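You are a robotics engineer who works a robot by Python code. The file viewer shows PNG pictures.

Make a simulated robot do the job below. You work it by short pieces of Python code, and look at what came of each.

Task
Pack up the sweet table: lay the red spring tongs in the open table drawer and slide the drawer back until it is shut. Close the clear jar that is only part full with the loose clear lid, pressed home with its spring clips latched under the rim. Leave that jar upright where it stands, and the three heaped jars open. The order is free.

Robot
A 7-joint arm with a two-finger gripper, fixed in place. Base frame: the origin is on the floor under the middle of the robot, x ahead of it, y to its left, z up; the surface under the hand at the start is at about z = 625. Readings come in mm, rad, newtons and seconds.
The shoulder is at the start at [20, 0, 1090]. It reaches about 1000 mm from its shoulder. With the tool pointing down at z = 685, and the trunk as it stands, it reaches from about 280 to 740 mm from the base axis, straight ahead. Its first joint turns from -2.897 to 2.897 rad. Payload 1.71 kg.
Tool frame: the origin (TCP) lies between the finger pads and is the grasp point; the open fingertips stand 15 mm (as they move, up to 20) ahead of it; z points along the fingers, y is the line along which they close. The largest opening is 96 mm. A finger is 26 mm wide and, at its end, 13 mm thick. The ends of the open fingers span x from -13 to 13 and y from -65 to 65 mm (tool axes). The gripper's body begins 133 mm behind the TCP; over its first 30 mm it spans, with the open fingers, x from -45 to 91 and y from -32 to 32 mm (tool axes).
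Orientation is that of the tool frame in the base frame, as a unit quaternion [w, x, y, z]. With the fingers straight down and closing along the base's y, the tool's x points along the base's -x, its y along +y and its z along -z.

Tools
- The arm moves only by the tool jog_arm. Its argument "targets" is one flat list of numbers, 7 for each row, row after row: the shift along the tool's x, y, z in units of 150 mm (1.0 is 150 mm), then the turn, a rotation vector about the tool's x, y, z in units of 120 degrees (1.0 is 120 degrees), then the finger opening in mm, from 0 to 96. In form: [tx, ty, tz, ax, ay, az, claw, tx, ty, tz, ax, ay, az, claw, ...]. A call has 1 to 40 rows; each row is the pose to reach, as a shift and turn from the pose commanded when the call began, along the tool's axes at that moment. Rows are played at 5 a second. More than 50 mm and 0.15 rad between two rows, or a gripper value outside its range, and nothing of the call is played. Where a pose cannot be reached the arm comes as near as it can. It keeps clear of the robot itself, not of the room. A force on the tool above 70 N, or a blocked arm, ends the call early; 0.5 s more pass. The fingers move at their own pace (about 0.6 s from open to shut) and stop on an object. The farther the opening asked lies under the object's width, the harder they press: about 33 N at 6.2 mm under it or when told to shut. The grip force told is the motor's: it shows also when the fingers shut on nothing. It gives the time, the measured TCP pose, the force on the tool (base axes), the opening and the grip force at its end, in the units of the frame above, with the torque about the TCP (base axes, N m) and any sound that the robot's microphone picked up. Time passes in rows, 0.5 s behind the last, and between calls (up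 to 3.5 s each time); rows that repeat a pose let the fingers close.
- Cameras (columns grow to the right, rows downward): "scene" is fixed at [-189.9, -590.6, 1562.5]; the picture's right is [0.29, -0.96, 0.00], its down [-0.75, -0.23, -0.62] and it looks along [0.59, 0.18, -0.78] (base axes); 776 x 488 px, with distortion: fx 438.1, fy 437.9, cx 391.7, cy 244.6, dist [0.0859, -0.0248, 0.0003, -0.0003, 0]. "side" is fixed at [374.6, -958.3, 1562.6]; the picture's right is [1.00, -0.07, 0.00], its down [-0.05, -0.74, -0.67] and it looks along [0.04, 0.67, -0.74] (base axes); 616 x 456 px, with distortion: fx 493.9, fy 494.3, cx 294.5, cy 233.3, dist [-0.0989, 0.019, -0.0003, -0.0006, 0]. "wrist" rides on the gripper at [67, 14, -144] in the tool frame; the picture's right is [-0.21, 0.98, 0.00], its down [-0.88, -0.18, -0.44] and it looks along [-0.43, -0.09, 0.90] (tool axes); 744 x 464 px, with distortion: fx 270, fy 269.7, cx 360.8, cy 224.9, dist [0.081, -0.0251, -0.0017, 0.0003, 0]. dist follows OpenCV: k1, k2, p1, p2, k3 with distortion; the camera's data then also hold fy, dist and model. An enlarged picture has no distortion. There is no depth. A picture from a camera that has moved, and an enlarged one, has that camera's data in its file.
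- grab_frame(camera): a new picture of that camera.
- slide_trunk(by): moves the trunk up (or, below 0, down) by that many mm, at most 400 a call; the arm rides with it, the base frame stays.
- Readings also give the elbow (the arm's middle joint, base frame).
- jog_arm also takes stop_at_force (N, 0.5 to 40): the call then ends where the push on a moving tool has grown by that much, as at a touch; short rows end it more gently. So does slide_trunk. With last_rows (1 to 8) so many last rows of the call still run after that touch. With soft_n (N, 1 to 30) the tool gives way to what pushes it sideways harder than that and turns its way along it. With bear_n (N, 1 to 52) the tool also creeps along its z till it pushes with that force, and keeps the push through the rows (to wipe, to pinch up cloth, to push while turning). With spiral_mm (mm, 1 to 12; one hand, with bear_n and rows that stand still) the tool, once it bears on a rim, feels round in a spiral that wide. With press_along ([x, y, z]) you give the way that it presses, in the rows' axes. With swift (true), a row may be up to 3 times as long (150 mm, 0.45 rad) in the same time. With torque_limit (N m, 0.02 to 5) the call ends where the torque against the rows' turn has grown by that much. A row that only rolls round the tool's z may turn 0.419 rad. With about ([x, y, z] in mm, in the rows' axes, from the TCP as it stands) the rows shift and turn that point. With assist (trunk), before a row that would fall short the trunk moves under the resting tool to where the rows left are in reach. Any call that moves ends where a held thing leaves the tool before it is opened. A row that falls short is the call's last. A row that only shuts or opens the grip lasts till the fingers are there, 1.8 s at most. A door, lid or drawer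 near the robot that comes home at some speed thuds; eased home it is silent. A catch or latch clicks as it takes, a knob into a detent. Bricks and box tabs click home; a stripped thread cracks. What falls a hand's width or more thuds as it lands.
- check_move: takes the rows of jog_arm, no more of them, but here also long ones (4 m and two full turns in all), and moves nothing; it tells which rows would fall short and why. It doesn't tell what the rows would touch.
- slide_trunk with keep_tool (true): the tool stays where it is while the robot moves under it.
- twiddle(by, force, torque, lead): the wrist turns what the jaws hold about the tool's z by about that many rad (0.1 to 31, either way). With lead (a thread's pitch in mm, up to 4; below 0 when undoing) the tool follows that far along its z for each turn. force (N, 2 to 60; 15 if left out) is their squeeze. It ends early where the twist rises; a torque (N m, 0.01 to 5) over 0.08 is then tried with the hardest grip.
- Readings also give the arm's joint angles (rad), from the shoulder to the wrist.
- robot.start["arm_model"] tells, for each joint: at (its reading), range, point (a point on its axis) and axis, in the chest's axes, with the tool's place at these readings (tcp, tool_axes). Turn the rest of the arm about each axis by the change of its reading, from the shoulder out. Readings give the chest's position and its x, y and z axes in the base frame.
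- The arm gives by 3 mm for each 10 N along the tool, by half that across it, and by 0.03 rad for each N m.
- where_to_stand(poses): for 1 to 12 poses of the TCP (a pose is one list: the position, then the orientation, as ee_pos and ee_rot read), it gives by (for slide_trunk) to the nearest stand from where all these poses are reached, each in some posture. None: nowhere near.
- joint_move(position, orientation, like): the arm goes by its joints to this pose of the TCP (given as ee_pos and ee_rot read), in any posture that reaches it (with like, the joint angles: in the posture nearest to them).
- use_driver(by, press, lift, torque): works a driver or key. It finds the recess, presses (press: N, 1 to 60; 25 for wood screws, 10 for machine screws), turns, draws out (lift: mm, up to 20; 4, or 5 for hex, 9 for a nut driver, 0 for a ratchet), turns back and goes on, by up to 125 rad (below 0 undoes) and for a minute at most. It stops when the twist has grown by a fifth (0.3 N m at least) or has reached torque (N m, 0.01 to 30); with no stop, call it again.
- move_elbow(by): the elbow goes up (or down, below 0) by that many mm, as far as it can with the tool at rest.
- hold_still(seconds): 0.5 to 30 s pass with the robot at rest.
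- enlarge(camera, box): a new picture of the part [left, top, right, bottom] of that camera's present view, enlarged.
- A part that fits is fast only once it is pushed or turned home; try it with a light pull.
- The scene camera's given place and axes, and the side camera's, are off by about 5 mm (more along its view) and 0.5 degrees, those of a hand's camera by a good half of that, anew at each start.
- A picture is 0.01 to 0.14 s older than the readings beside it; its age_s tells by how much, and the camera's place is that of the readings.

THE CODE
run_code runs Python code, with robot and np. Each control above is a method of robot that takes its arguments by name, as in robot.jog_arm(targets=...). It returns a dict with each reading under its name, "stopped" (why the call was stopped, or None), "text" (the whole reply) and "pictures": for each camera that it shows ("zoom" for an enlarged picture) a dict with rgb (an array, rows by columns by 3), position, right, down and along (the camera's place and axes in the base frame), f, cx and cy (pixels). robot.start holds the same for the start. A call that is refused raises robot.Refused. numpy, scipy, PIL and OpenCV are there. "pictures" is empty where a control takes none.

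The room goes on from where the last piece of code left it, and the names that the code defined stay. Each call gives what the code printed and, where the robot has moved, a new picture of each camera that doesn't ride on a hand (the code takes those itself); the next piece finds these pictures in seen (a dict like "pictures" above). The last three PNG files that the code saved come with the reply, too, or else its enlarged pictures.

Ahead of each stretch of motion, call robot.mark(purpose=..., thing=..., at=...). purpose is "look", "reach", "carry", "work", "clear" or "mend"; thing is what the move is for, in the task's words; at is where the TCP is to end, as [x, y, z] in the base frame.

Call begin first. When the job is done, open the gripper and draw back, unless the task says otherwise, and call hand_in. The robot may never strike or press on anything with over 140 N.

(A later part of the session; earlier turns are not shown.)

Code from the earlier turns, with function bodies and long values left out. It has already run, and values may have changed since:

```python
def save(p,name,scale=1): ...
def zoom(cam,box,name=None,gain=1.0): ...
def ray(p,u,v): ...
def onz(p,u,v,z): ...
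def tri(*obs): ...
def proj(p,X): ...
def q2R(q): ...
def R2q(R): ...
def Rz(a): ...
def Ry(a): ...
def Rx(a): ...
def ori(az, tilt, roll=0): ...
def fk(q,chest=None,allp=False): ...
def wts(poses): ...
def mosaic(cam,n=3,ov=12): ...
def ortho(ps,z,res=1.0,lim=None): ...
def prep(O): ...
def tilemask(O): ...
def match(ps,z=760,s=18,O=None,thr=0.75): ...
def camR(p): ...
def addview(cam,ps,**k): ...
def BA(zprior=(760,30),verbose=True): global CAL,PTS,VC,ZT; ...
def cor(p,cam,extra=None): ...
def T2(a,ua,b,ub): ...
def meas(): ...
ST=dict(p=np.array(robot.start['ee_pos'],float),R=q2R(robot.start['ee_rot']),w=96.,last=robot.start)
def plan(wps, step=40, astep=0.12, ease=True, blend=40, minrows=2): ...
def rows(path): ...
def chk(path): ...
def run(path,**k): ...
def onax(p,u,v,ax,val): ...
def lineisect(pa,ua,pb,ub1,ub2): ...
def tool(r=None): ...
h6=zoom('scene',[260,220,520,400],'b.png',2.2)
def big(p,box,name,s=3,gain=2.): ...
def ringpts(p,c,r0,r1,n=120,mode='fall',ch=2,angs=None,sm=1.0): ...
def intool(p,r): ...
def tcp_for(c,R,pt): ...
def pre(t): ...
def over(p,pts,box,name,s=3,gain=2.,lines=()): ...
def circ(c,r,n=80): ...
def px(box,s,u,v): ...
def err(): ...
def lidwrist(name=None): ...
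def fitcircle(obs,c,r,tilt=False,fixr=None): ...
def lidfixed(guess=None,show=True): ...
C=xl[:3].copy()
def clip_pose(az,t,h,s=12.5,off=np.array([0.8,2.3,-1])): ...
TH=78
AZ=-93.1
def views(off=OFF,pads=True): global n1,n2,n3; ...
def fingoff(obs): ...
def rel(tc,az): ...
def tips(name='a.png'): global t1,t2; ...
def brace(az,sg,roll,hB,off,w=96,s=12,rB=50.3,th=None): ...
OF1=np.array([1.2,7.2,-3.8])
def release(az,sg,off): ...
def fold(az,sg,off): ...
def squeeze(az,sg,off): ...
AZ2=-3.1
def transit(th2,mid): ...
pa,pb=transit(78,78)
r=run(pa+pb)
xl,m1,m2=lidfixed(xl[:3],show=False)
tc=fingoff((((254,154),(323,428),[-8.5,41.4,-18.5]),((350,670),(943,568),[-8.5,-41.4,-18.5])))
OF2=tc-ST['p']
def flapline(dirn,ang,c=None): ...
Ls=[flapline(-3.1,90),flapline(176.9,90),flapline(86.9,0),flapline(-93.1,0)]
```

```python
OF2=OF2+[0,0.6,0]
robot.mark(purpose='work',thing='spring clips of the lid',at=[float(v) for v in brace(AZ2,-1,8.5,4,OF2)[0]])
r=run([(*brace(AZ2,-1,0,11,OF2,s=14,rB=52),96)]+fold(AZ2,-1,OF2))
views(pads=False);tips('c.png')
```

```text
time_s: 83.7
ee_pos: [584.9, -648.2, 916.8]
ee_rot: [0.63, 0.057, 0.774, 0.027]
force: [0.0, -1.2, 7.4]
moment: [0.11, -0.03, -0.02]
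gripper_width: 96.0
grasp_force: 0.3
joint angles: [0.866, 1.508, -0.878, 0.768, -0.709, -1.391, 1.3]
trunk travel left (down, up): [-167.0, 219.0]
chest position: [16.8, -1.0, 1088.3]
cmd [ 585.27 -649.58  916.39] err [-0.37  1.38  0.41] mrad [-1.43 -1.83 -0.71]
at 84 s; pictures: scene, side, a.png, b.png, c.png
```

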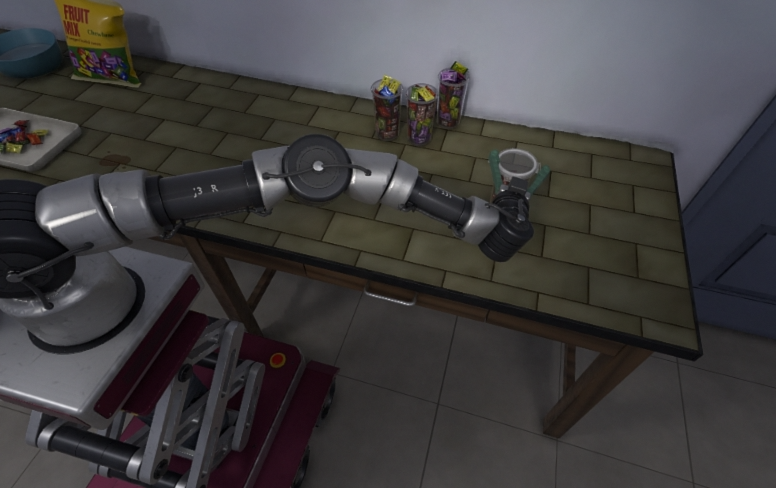

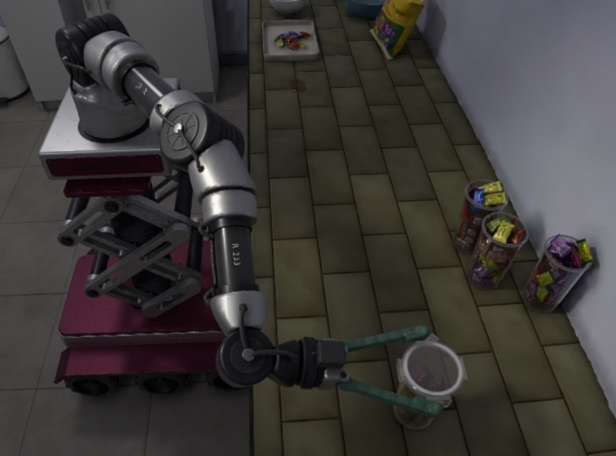

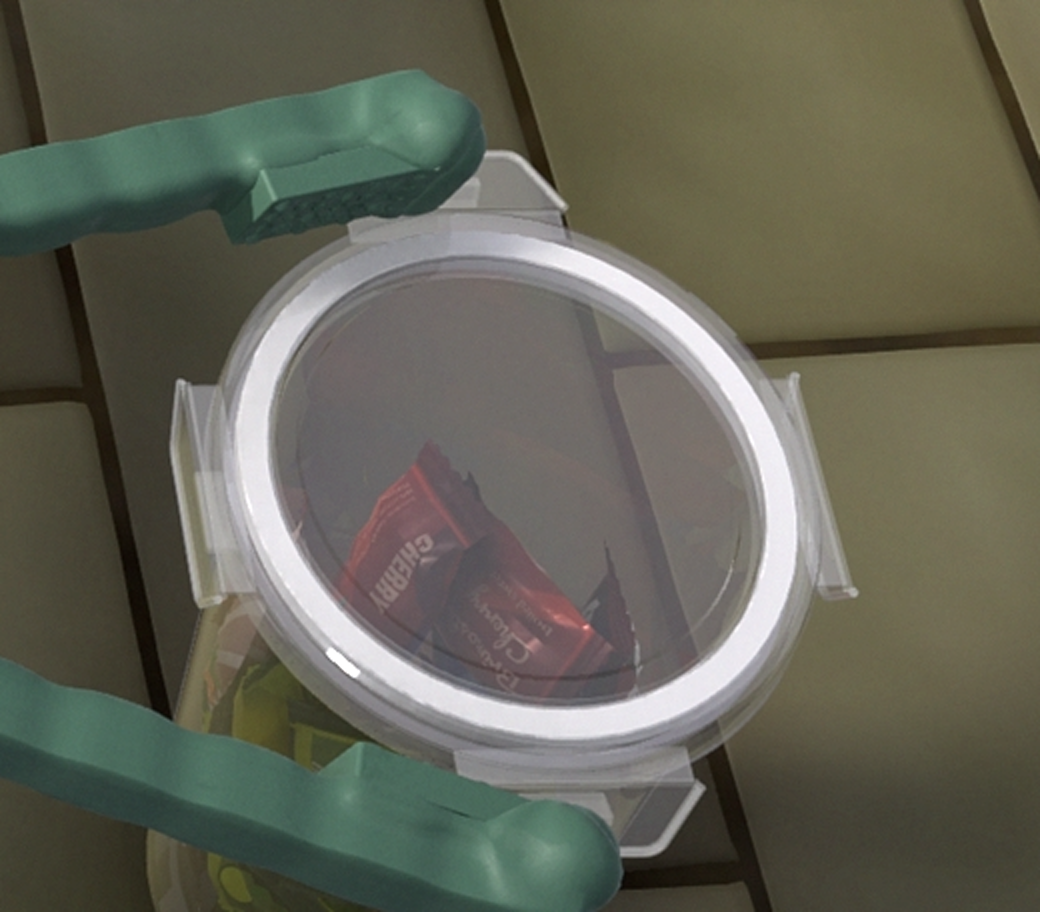

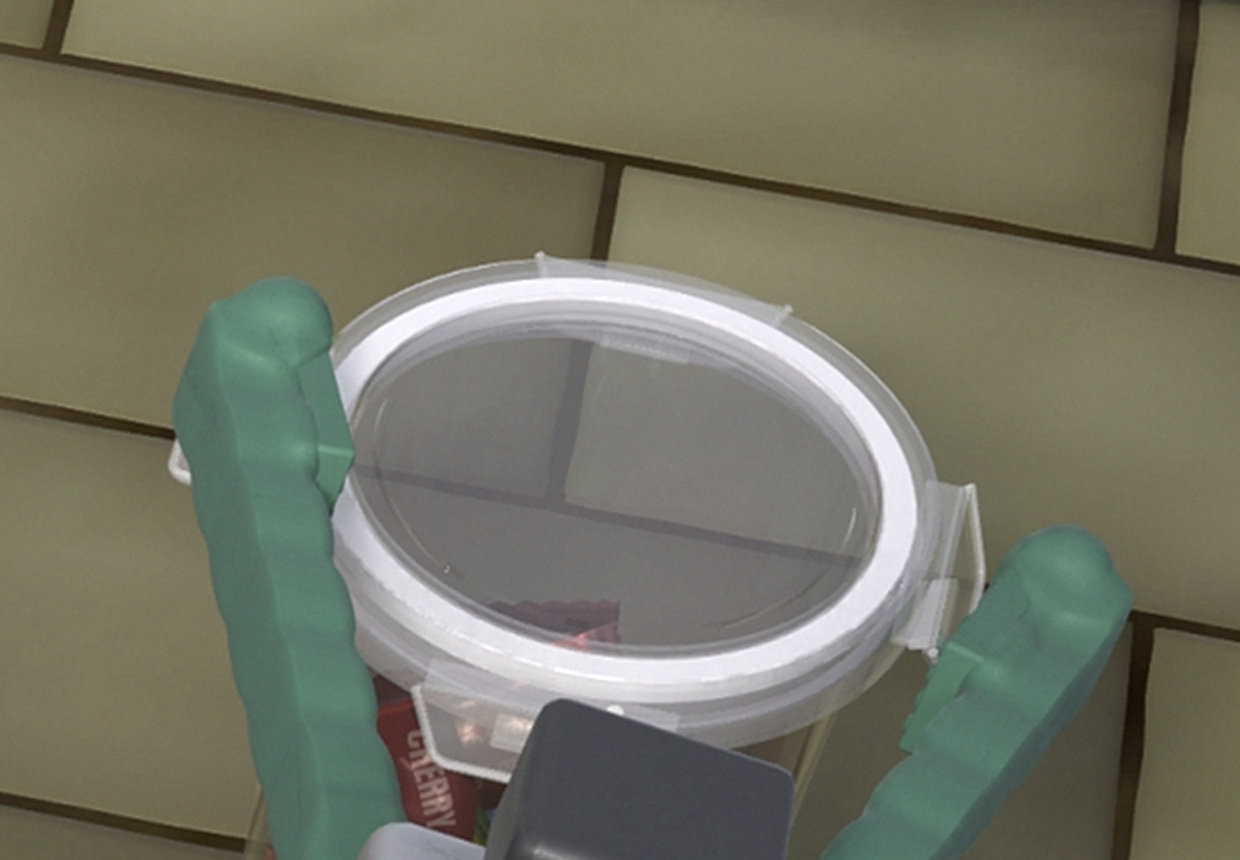

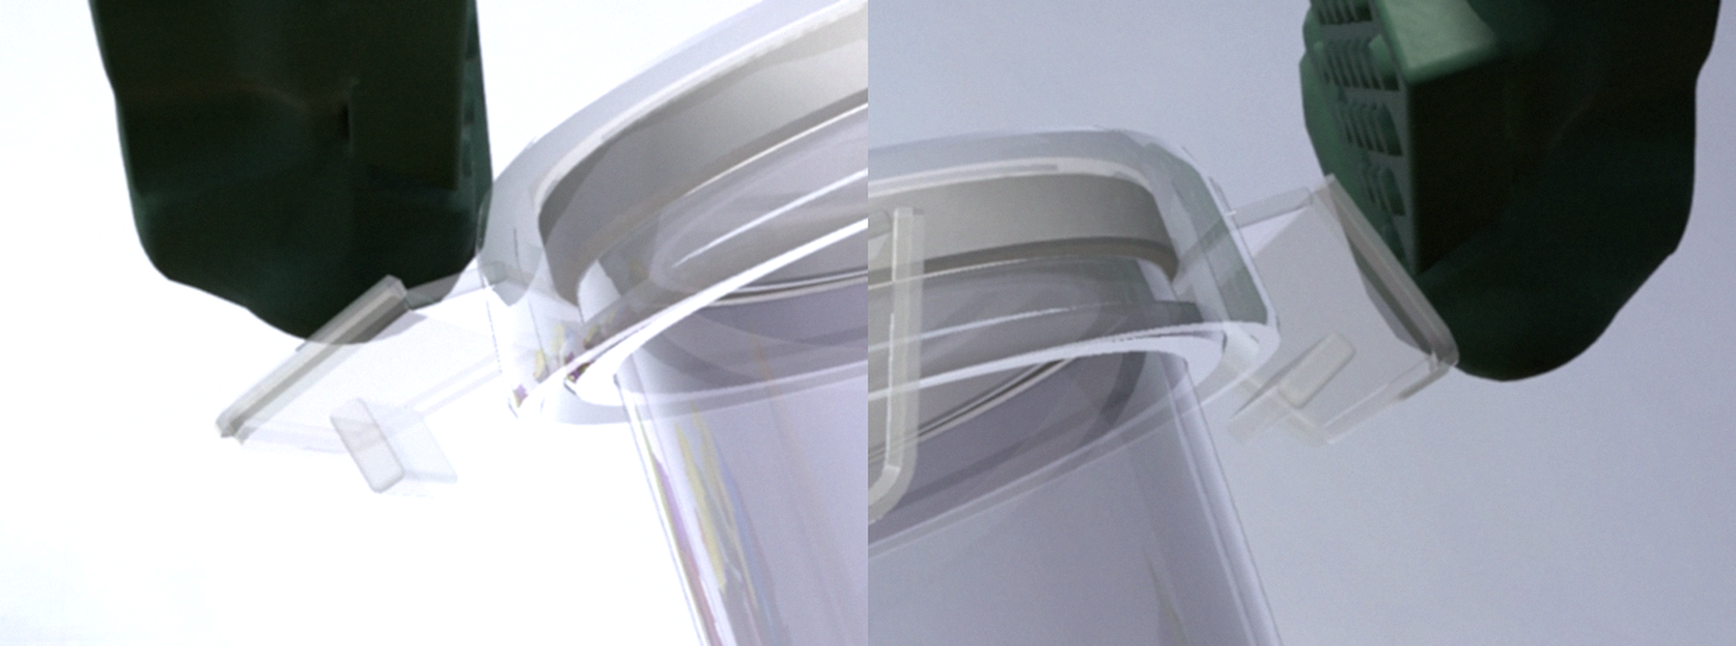

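```python
OF2=OF2+[-0.5,0,1.2]
def squeeze(az,sg,off): return [(*brace(az,sg,7.7,3,off,w=94.5),92),(*brace(az,sg,8.4,3.5,off,w=93),89),(*brace(az,sg,8.8,4,off,w=92.5),86)]
r=run(squeeze(AZ2,-1,OF2));tips('c.png')
if 'click' in r['text'] and not r['stopped']:
    robot.mark(purpose='work',thing='spring clips of the lid',at=[float(v) for v in brace(AZ2,1,8.5,4,OF2)[0]])
    up=OF2-[0,0,1.2]
    r=run(release(AZ2,-1,up)+[(*brace(AZ2,-1,0,12.5,up,rB=55),96),(*brace(AZ2,1,0,12.5,up,rB=51),96)]+fold(AZ2,1,OF2))
views(pads=False);tips('c.png')
```

```text
time_s: 84.6
ee_pos: [584.4, -648.4, 917.3]
ee_rot: [0.632, 0.066, 0.771, 0.041]
force: [-0.2, -2.1, 10.4]
moment: [0.05, 0.03, 0.0]
gripper_width: 91.2
grasp_force: 25.3
joint angles: [0.878, 1.515, -0.871, 0.744, -0.717, -1.395, 1.339]
trunk travel left (down, up): [-167.0, 219.0]
chest position: [17.6, 0.6, 1087.5]
heard: click
cmd [ 585.86 -647.87  914.82] err [-1.46 -0.53  2.48] mrad [-6.81 -7.77  2.35]
time_s: 87.9
ee_pos: [584.8, -637.8, 914.9]
ee_rot: [0.63, -0.016, 0.774, -0.061]
force: [-0.8, 0.6, 7.7]
moment: [0.06, -0.02, 0.01]
gripper_width: 96.5
grasp_force: 0.6
joint angles: [0.785, 1.48, -0.92, 0.927, -0.637, -1.421, 1.03]
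trunk travel left (down, up): [-167.0, 219.0]
chest position: [17.6, 0.6, 1086.3]
cmd [ 586.34 -638.92  915.19] err [-1.54  1.12 -0.29] mrad [-0.08 -8.    2.56]
at 88 s; pictures: scene, side, a.png, b.png, c.png
```

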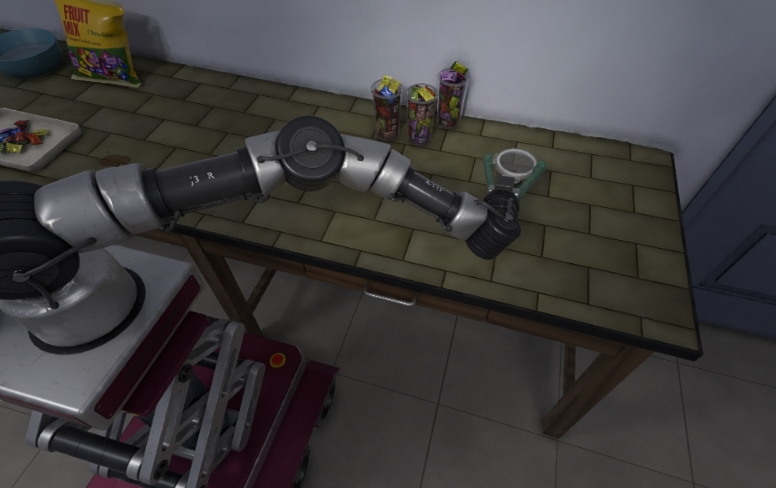

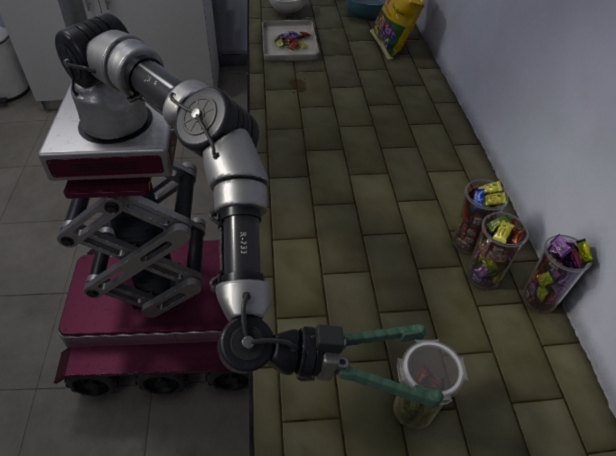

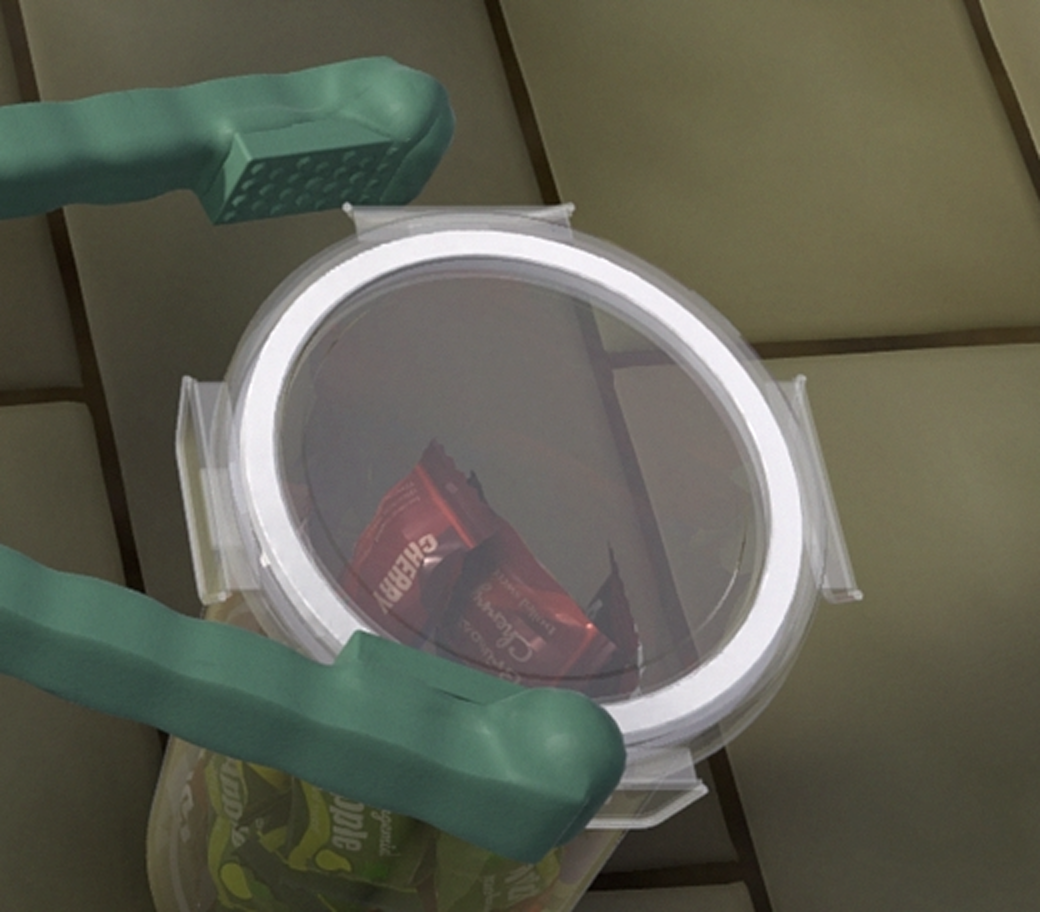

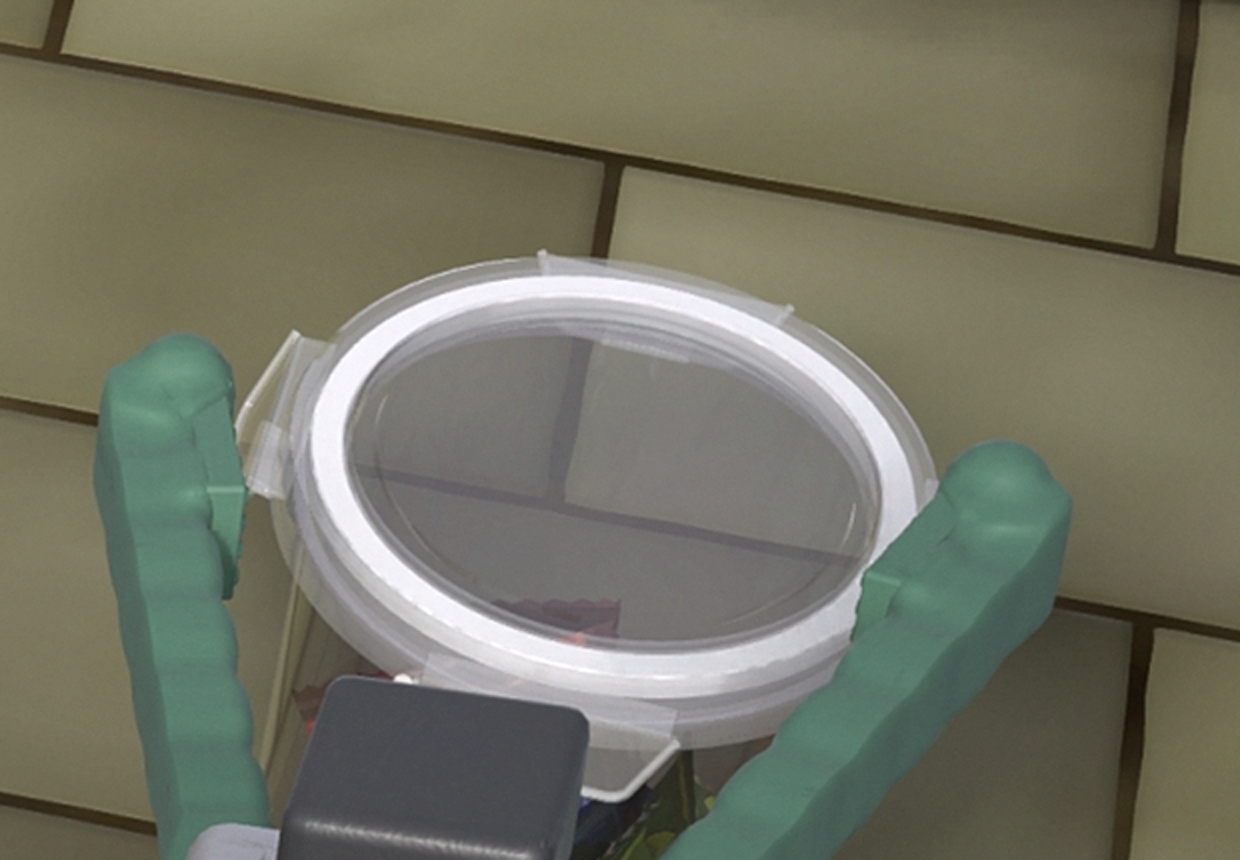

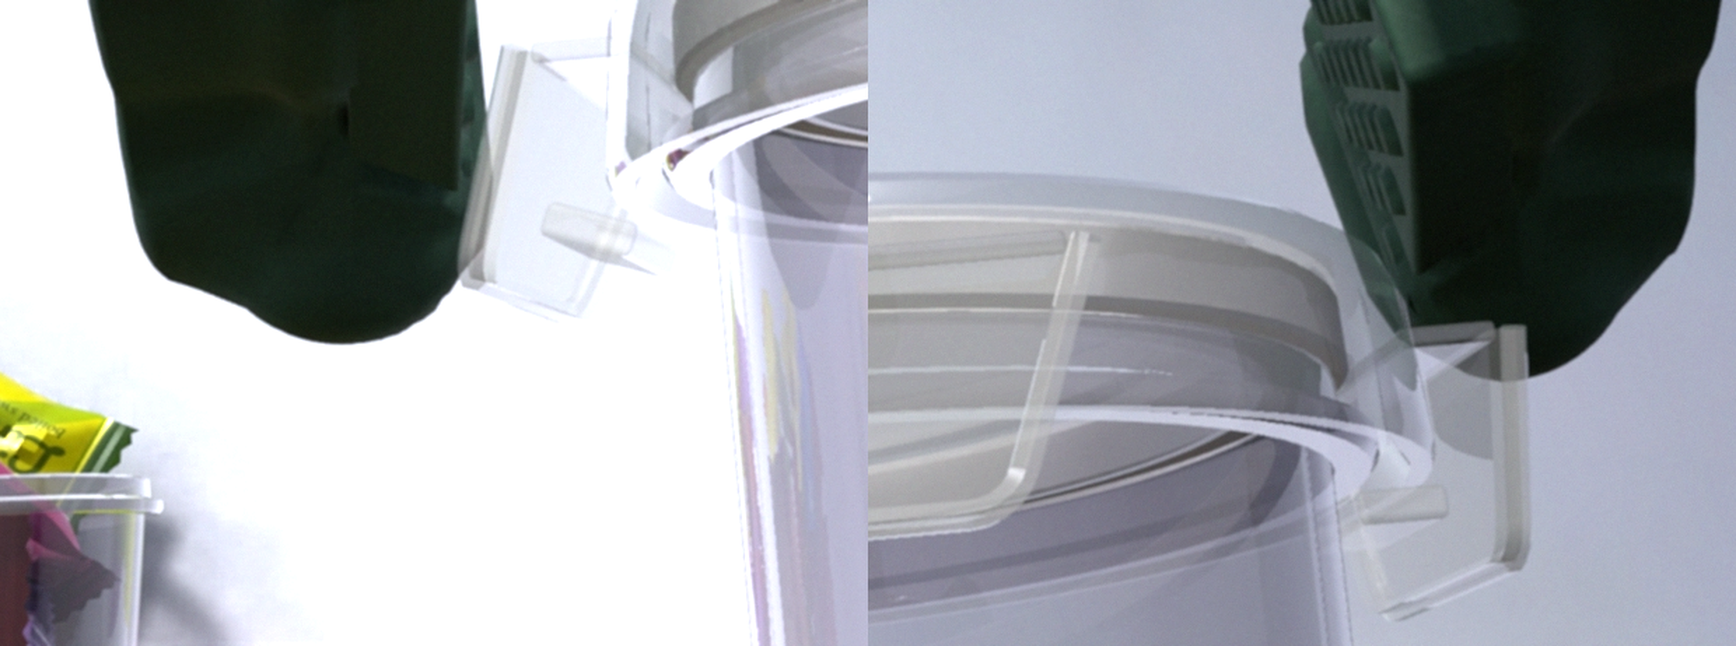

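```python
r=run([(*brace(AZ2,1,7.3,2.5,OF2,w=94.5),92),(*brace(AZ2,1,8.0,3,OF2,w=93),89),(*brace(AZ2,1,8.4,3.5,OF2,w=92.5),86)]);tips('c.png')
if 'click' in r['text'] and not r['stopped']:
    up=OF2-[0,0,1.2];end=np.array([440.,-590,1010])
    robot.mark(purpose='clear',thing='closed jar',at=end.tolist())
    keep=dict(ST);pa=release(AZ2,1,up)[:3]+[(*brace(AZ2,1,4,18,up),96),(*brace(AZ2,1,2,28,up,s=15),96)]
    ST.update(p=pa[-1][0],R=pa[-1][1],w=96);pb=plan([(end,ori(AZ2,TH-8),96)],step=32);ST.update(keep)
    c=robot.check_move(targets=rows(pa+pb));print(c['text'])
    if 'every row' in c['text']: r=run(pa+pb)
xl,m1,m2=lidfixed(xl[:3],show=False)
c=np.array([xl[0],xl[1],905.0]);Ls=[flapline(a,90,c) for a in (-3.1,176.9,86.9,-93.1)]
over(cor(m1,'side'),[],[50,0,570,456],'a.png',2,1.7,Ls);over(cor(m2,'scene'),[],[80,30,700,460],'b.png',2,1.7,Ls)
dz=zoom('scene',[270,235,530,365],'c.png',2.5)
```

```text
time_s: 88.8
ee_pos: [583.9, -639.9, 916.8]
ee_rot: [0.629, -0.027, 0.774, -0.073]
force: [-2.3, 3.1, 11.1]
moment: [0.06, -0.01, 0.0]
gripper_width: 90.9
grasp_force: 22.9
joint angles: [0.785, 1.482, -0.923, 0.925, -0.63, -1.419, 1.002]
trunk travel left (down, up): [-167.0, 219.0]
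chest position: [17.3, 1.0, 1086.3]
heard: click
cmd [ 586.25 -640.63  914.69] err [-2.35  0.73  2.11] mrad [-1.15 -7.08  4.59]
every row is in reach
time_s: 91.9
ee_pos: [437.2, -588.2, 1006.8]
ee_rot: [0.574, 0.023, 0.819, -0.015]
force: [-0.3, 0.0, 0.4]
moment: [0.02, 0.02, 0.03]
gripper_width: 95.7
grasp_force: 0.1
joint angles: [0.71, 1.201, -1.098, 1.499, -0.913, -1.782, 1.045]
trunk travel left (down, up): [-167.0, 219.0]
chest position: [17.7, 0.5, 1087.7]
cmd [ 440. -590. 1010.] err [-2.8  1.8 -3.2] mrad [ 1.78 -0.92 -0.76]
lid by fixed [ 601.56 -643.49  907.32   42.  ] tilt mrad [1.32 3.27] res 0.18 to jar [-0.86 -1.51 -3.32]
at 92 s; pictures: scene, side, a.png, b.png, c.png
```

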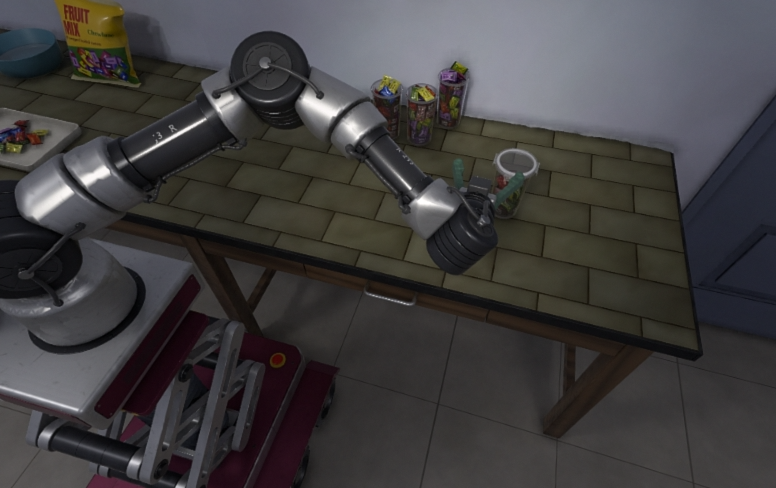

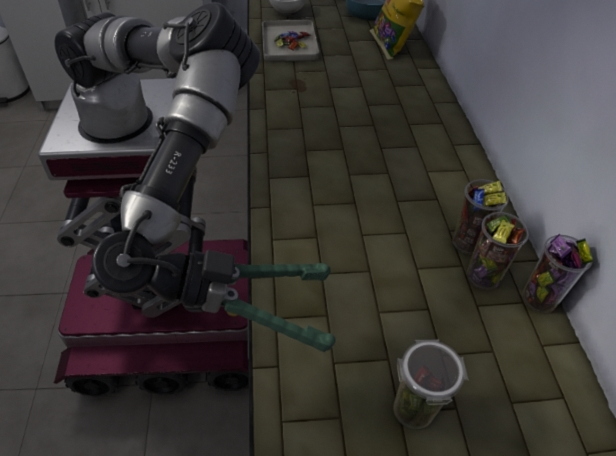

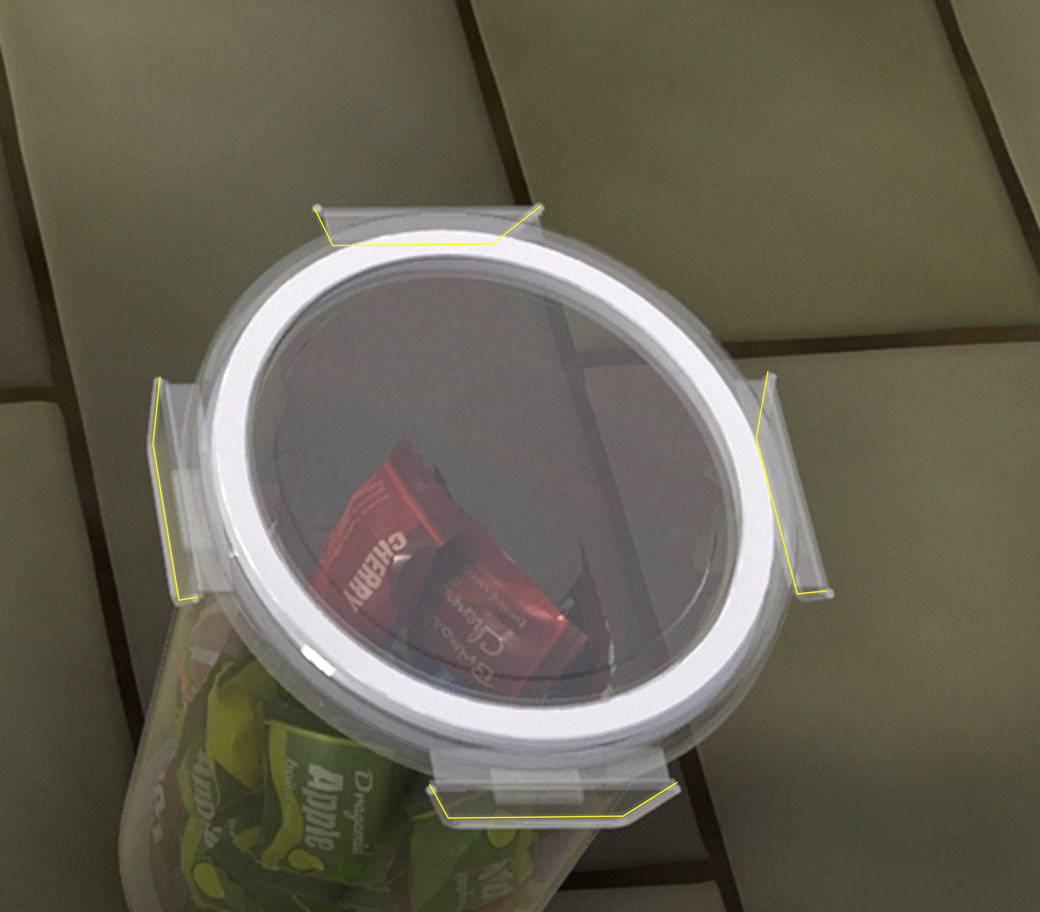

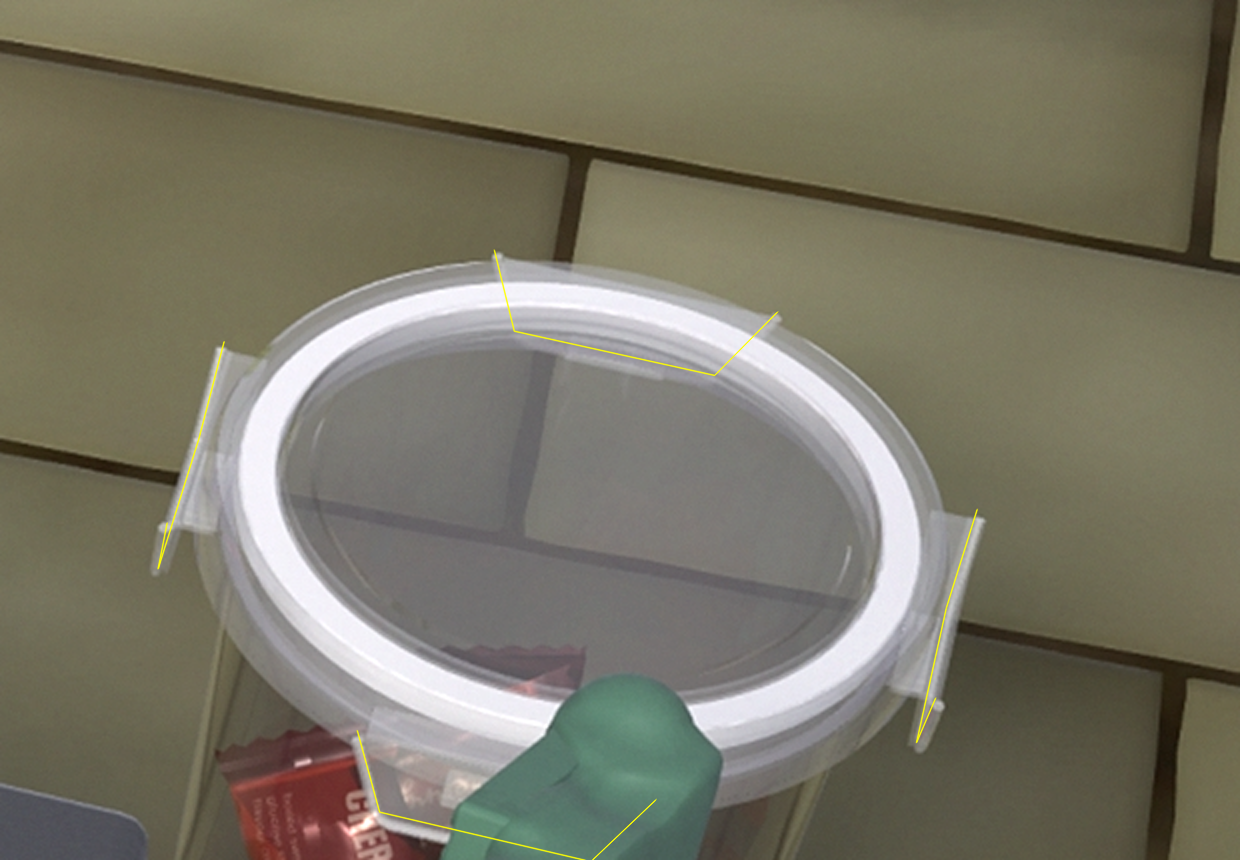

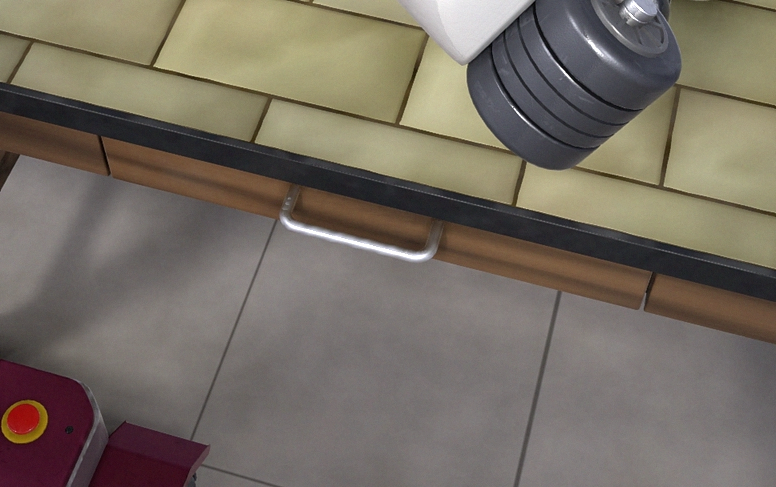

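```python
for z,uv in ((h6,(647,277)),(dz,(642,308))): print(onz(cor(z,'scene'),*uv,608))
for z,uv in ((h6,(345,206)),(dz,(350,241))): print(onz(cor(z,'scene'),*uv,663.8))
e3=zoom('scene',[455,285,535,340],'a.png',3)
e4=zoom('side',[380,165,616,440],'b.png',1.8)
```

```text
[ 362.79 -664.07  608.  ]
[ 363.4  -662.43  608.  ]
[ 325.1  -395.77  663.8 ]
[ 324.94 -427.85  663.8 ]
at 92 s; pictures: a.png, b.png
```

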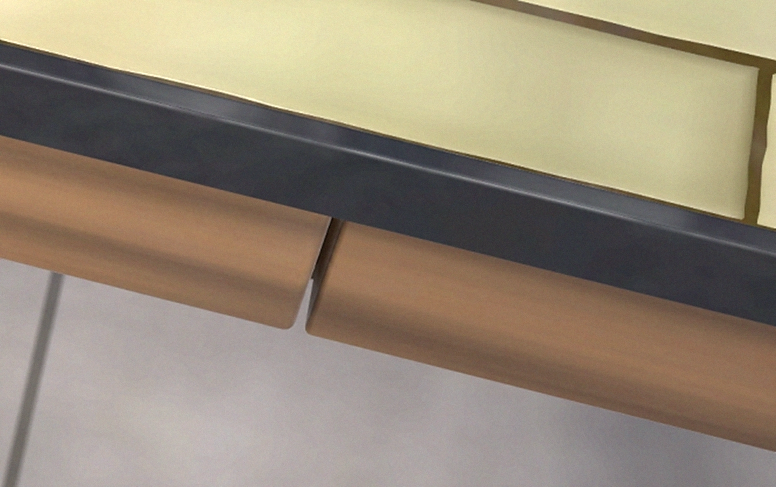

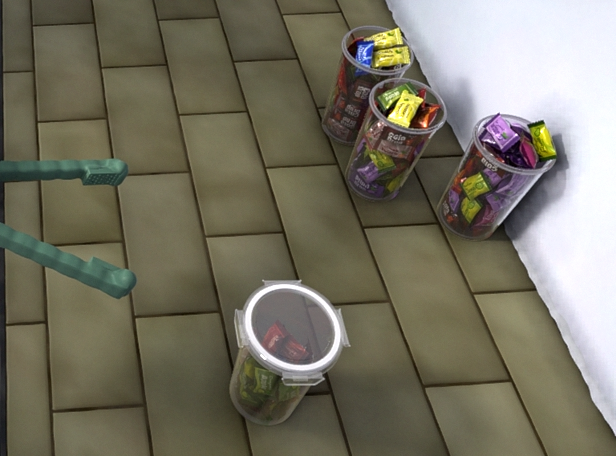

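Request:
hand_in()

```text
Handed in.
```

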